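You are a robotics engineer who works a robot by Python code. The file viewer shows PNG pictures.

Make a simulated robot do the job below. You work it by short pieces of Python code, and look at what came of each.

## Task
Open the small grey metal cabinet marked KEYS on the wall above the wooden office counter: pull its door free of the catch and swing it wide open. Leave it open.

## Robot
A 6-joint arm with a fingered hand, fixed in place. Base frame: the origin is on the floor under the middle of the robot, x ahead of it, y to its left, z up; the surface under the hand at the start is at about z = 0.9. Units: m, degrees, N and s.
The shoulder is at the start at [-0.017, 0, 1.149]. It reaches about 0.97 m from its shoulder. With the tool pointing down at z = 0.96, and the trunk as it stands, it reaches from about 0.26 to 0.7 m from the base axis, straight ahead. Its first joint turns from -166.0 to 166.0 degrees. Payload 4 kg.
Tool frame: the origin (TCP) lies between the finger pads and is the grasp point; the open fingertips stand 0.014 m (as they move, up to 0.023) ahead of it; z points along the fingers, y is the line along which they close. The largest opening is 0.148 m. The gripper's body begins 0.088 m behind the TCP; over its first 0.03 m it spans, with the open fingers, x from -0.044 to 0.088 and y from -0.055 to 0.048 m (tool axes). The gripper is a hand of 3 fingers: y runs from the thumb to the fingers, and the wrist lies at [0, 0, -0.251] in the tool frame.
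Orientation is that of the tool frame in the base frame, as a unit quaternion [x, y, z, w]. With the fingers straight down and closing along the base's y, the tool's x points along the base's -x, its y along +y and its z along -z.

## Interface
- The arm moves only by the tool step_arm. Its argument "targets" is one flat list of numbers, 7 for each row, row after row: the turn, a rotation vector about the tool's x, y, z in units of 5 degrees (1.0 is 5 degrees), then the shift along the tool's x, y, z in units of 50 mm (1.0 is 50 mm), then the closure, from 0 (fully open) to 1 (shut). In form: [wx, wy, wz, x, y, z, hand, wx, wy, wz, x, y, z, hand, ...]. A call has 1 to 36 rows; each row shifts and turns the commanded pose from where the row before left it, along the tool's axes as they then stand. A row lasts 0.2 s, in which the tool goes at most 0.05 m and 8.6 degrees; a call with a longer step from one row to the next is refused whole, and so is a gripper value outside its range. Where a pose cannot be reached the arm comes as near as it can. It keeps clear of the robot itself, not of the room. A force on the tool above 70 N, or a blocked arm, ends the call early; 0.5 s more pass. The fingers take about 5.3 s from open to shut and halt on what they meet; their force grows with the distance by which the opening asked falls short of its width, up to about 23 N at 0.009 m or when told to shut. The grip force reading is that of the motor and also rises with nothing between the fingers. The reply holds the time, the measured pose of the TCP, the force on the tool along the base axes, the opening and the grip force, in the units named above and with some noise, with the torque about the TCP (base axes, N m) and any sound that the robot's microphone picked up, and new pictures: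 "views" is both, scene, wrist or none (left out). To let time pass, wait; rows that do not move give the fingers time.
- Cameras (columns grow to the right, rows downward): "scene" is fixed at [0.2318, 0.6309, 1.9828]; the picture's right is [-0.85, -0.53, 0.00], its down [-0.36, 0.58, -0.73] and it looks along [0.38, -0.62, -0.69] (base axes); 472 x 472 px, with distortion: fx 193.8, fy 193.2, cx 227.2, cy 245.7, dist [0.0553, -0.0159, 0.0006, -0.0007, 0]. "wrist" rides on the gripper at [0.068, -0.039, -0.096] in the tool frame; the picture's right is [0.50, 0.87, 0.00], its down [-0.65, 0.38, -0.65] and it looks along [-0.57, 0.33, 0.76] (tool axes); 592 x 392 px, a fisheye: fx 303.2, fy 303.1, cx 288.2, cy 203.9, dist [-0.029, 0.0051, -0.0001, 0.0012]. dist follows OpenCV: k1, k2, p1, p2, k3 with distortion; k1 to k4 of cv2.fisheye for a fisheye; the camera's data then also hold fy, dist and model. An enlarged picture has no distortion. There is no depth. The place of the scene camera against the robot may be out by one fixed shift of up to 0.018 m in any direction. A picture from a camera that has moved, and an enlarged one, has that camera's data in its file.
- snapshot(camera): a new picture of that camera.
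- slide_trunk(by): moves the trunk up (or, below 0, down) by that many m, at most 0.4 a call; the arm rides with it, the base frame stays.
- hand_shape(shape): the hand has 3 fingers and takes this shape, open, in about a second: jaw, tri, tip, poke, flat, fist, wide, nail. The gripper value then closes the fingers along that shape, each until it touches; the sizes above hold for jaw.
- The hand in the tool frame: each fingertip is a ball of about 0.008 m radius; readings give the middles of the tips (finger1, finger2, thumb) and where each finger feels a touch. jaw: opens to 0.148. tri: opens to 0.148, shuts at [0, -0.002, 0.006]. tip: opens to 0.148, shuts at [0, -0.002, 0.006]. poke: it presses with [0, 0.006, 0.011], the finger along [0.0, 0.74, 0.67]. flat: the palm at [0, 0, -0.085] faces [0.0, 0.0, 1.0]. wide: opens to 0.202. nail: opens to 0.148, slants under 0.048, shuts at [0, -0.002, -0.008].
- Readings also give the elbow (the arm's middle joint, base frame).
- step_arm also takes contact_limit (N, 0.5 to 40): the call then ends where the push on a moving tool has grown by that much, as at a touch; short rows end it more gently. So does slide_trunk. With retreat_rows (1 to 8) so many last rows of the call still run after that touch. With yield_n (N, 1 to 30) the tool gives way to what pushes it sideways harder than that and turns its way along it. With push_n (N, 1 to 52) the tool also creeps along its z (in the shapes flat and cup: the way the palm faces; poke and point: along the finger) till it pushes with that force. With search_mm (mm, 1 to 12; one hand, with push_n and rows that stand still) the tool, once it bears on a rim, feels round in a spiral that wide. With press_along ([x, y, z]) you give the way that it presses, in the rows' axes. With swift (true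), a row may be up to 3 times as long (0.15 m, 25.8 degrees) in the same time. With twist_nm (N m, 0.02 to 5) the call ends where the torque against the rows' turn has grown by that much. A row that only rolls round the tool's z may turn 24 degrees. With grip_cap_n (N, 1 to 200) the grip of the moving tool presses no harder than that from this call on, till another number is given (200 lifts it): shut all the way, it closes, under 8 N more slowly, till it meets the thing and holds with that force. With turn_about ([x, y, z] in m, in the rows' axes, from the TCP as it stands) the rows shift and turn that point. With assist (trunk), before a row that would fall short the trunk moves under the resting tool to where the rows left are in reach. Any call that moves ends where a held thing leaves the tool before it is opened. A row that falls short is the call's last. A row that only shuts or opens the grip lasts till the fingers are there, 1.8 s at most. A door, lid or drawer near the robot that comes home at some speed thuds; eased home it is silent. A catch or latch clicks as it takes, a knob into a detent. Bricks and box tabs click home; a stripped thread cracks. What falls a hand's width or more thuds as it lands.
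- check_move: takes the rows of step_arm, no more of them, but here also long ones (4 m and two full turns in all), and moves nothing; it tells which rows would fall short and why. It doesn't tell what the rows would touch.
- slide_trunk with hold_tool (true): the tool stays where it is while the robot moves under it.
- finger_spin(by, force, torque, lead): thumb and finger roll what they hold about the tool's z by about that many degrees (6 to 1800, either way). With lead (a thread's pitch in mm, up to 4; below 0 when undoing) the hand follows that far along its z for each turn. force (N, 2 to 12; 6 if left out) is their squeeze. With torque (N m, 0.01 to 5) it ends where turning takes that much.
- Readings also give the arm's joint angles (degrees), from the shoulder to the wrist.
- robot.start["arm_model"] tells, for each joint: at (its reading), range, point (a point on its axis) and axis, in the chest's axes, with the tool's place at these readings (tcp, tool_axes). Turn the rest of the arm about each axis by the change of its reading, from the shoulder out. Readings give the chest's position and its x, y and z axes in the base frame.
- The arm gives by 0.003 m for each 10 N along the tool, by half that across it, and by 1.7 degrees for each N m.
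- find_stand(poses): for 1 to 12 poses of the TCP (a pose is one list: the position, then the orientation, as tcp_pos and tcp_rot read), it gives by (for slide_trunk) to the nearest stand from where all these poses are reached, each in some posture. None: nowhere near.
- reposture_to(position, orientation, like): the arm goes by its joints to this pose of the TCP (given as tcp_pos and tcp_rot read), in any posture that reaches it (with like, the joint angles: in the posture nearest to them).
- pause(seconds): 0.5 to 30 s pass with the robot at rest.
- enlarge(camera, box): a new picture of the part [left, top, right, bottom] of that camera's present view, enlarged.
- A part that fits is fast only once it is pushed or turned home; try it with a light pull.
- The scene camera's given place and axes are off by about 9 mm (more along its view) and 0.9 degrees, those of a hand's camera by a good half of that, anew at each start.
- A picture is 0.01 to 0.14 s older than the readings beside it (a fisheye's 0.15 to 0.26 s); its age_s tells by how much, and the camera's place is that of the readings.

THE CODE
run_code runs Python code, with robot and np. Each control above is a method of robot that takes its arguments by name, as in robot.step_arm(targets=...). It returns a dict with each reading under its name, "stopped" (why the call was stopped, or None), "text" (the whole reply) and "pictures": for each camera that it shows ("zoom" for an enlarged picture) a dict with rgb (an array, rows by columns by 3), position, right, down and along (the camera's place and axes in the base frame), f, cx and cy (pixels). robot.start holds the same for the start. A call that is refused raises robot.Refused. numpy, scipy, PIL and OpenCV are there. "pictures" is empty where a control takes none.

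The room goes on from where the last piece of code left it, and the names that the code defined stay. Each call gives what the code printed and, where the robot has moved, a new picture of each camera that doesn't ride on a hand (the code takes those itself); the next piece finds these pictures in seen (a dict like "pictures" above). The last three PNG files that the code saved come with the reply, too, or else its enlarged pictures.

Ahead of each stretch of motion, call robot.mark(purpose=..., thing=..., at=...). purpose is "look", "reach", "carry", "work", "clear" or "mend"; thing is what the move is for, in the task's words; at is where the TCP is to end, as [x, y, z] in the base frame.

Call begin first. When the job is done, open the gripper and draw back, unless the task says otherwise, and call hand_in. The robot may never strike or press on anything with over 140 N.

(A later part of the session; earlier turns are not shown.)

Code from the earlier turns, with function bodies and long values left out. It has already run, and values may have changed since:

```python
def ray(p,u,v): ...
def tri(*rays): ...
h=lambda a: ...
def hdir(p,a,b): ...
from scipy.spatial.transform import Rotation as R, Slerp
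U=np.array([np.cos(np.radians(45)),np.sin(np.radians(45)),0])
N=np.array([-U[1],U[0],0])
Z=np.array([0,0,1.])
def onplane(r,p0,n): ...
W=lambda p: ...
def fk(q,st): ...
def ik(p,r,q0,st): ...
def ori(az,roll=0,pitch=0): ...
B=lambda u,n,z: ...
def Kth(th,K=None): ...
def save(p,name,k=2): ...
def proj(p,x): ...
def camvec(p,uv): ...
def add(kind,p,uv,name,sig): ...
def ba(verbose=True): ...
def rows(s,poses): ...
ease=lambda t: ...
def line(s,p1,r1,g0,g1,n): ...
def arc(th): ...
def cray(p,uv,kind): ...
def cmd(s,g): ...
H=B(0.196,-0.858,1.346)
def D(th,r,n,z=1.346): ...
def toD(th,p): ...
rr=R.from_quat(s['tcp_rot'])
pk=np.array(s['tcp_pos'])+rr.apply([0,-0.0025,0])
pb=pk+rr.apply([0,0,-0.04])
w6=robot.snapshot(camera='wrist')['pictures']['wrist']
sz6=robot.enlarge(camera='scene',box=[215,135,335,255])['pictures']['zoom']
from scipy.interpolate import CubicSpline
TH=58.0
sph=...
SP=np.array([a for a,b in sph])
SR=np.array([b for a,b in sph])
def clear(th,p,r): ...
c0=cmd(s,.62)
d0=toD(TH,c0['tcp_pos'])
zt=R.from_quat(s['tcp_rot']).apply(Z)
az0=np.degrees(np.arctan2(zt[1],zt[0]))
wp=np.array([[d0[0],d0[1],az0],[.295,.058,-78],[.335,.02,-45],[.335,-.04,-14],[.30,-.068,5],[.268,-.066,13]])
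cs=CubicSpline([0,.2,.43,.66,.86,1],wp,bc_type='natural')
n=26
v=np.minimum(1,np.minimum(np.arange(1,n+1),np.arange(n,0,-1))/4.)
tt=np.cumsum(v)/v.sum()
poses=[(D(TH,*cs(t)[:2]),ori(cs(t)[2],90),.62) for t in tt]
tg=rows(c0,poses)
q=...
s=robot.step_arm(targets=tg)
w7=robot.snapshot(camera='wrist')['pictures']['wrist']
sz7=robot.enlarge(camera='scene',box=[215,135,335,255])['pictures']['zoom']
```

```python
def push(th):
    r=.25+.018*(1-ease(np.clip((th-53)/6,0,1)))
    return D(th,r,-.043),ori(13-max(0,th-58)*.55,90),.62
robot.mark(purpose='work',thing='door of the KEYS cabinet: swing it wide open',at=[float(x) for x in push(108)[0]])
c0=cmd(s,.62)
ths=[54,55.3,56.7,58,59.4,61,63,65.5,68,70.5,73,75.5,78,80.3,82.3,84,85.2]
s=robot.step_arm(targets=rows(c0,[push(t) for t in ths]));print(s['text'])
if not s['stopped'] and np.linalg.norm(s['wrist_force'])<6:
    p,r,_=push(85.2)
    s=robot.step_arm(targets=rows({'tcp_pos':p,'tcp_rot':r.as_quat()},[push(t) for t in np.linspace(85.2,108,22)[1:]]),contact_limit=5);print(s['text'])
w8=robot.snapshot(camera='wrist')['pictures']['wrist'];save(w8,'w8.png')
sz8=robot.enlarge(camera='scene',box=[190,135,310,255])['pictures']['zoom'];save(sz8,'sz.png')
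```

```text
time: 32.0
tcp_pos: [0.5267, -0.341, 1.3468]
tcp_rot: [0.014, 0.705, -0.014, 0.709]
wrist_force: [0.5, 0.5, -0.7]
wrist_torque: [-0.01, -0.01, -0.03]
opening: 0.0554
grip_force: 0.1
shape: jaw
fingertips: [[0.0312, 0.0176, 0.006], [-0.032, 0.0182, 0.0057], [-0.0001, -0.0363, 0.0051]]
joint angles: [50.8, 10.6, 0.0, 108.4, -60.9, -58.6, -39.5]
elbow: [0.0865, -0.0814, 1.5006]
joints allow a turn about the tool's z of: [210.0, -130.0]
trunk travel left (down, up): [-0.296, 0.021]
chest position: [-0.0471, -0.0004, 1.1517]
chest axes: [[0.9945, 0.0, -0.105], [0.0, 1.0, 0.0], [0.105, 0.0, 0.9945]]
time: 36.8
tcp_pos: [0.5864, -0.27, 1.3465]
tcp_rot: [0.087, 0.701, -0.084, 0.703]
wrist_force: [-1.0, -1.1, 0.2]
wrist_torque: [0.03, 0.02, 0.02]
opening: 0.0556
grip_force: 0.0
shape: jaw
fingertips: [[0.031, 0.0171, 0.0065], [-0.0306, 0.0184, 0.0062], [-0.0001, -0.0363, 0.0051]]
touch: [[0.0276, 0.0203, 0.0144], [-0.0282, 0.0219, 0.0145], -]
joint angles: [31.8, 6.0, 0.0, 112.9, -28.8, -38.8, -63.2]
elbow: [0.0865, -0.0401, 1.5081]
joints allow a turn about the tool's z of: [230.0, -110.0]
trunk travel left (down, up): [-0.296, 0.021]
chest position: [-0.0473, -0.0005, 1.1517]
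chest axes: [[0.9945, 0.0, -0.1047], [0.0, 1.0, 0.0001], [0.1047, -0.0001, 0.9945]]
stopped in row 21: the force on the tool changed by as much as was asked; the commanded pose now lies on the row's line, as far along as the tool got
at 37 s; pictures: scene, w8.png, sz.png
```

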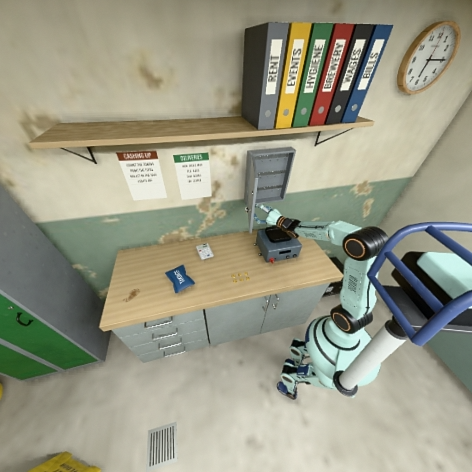

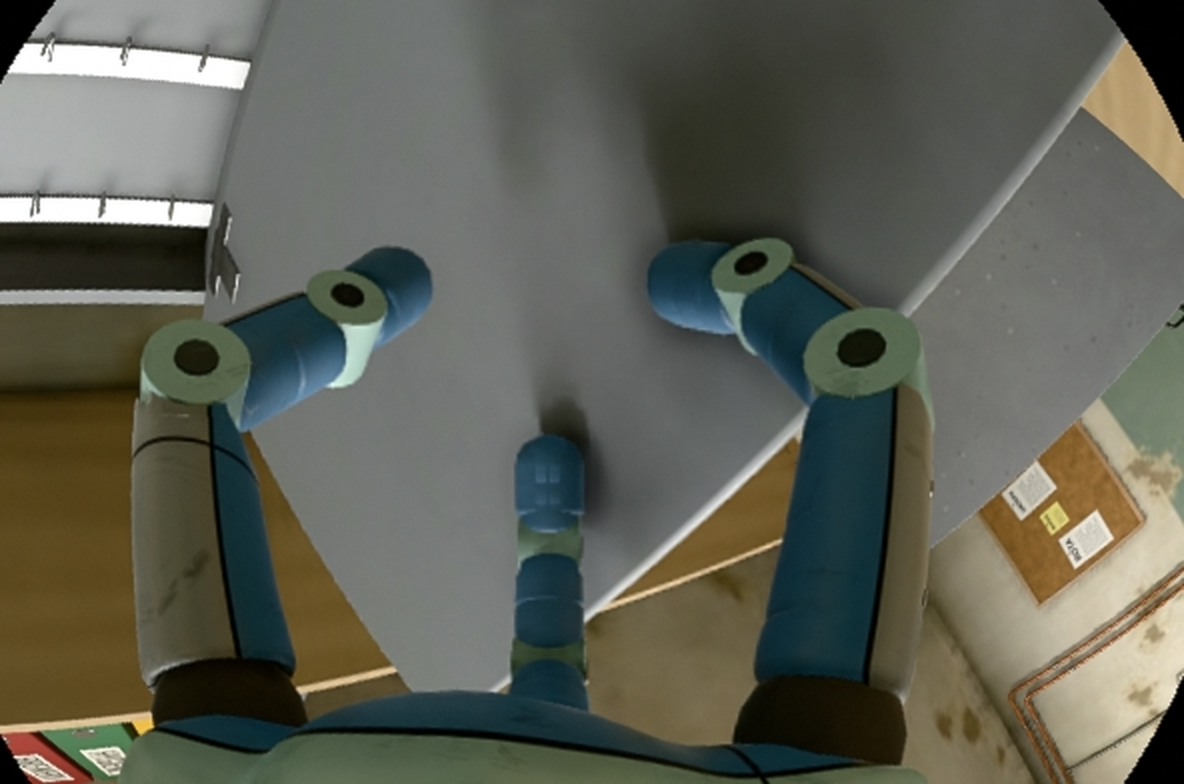

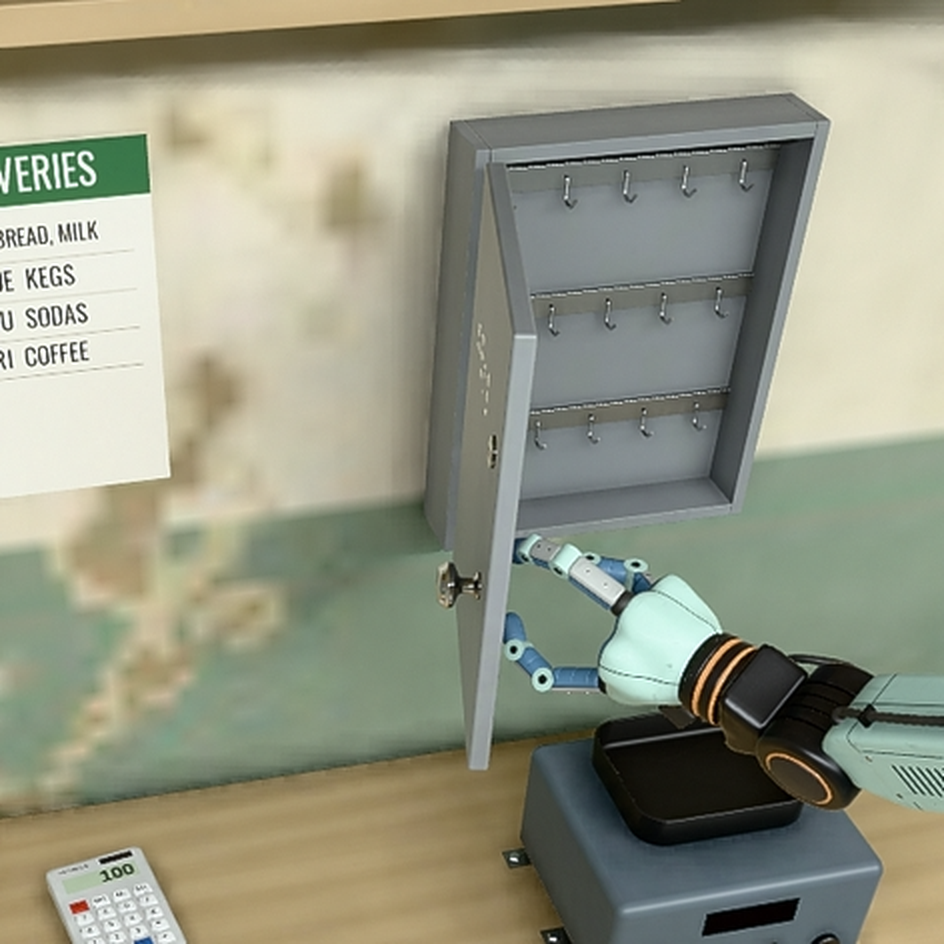

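```python
A_,B_=[W(onplane(cray(sz8,h(x),'s'),np.array([0,0,1.5585]),Z)) for x in ((488,165),(514,336))]
print('angle',np.degrees(np.arctan2(B_[1]-A_[1],A_[0]-B_[0])))
pe=np.array(s['tcp_pos'])+np.array([-.115,-.045,0])
ps=line(s,pe,R.from_quat(s['tcp_rot']),.62,0,18)
gs=np.r_[.62,.62,np.linspace(.58,0,16)]
tg=rows(s,[(p,r,g) for (p,r,_),g in zip(ps,gs)])
c=robot.check_move(targets=tg);print(c['text'])
if 'every row is in reach' in c['text']:
    robot.mark(purpose='clear',thing='door of the KEYS cabinet',at=[float(x) for x in pe])
    s=robot.step_arm(targets=tg);print(s['text'])
w9=robot.snapshot(camera='wrist')['pictures']['wrist'];save(w9,'w9.png')
sz9=robot.enlarge(camera='scene',box=[190,135,310,255])['pictures']['zoom'];save(sz9,'sz.png')
```

```text
angle 105.23042341667744
every row is in reach
fingertips at the last pose, as now bent (base frame): [[0.483, -0.299, 1.316], [0.483, -0.298, 1.378], [0.47, -0.35, 1.347]]
time: 40.7
tcp_pos: [0.4739, -0.3152, 1.3472]
tcp_rot: [0.088, 0.7, -0.083, 0.703]
wrist_force: [0.1, 0.4, 0.9]
wrist_torque: [-0.01, -0.01, -0.02]
opening: 0.1482
grip_force: 0.1
shape: jaw
fingertips: [[0.0708, 0.0409, 0.0058], [-0.0713, 0.0407, 0.0056], [0.0011, -0.0821, 0.0058]]
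joint angles: [48.5, -1.8, 0.0, 124.3, -46.8, -50.5, -50.0]
elbow: [0.0394, -0.0213, 1.5211]
joints allow a turn about the tool's z of: [220.0, -120.0]
trunk travel left (down, up): [-0.296, 0.021]
chest position: [-0.047, -0.0004, 1.1517]
chest axes: [[0.9945, 0.0, -0.105], [0.0, 1.0, 0.0], [0.105, 0.0, 0.9945]]
at 41 s; pictures: scene, w9.png, sz.png
```

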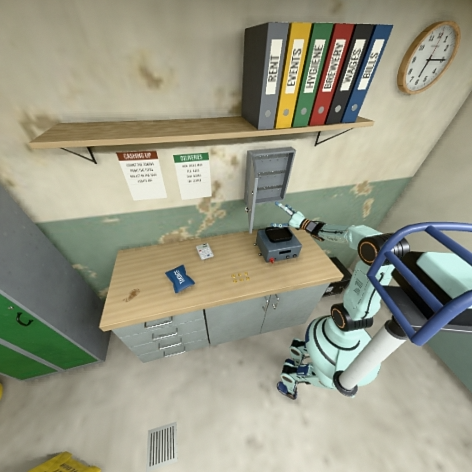

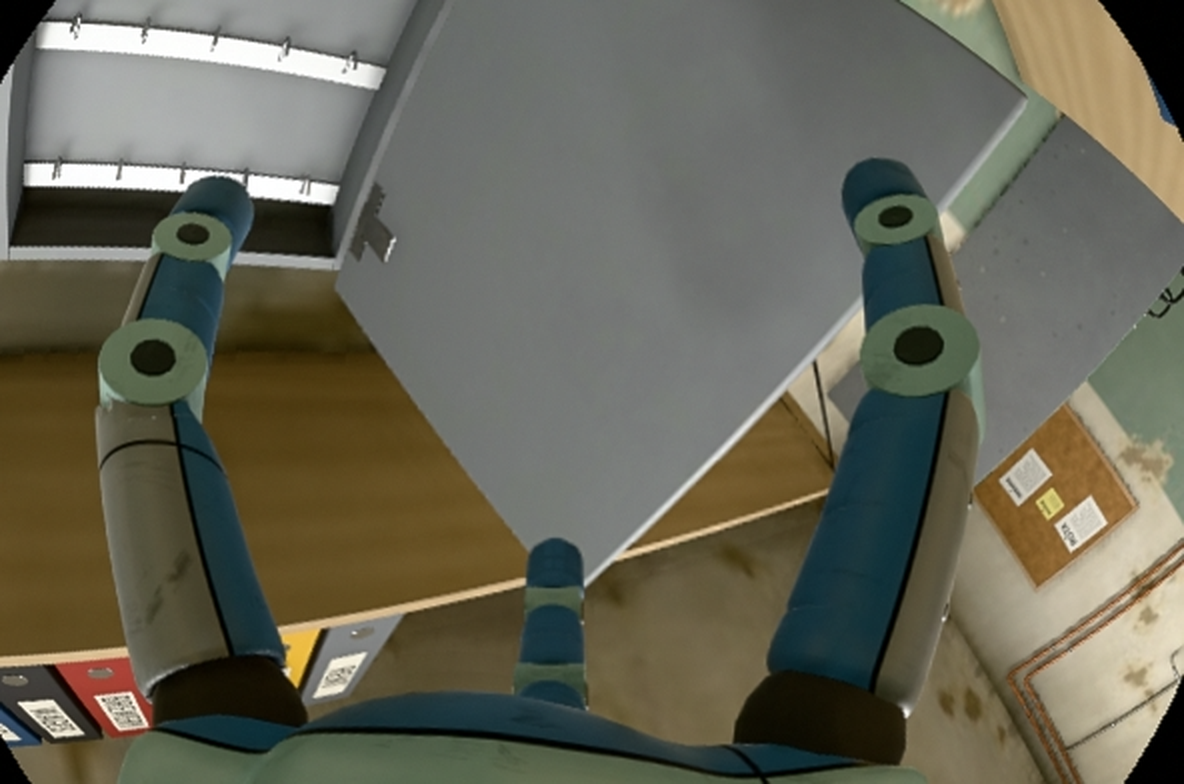

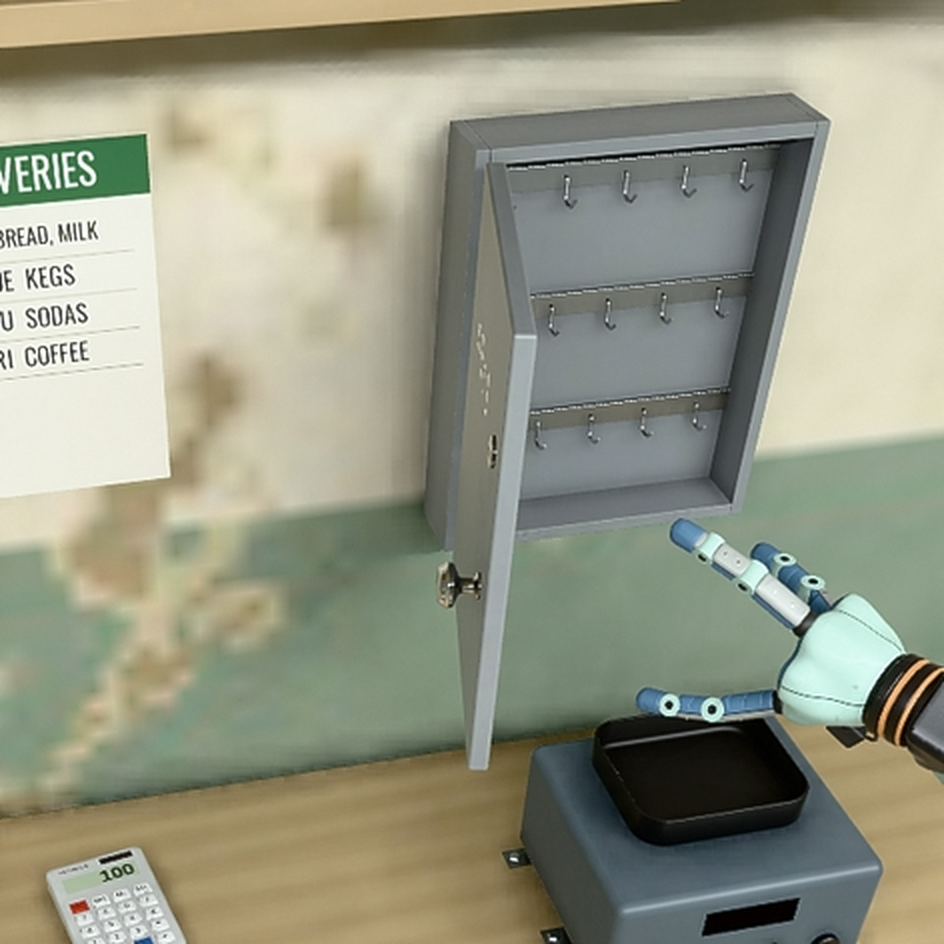

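Request:
hand_in()

```text
Handed in.
```

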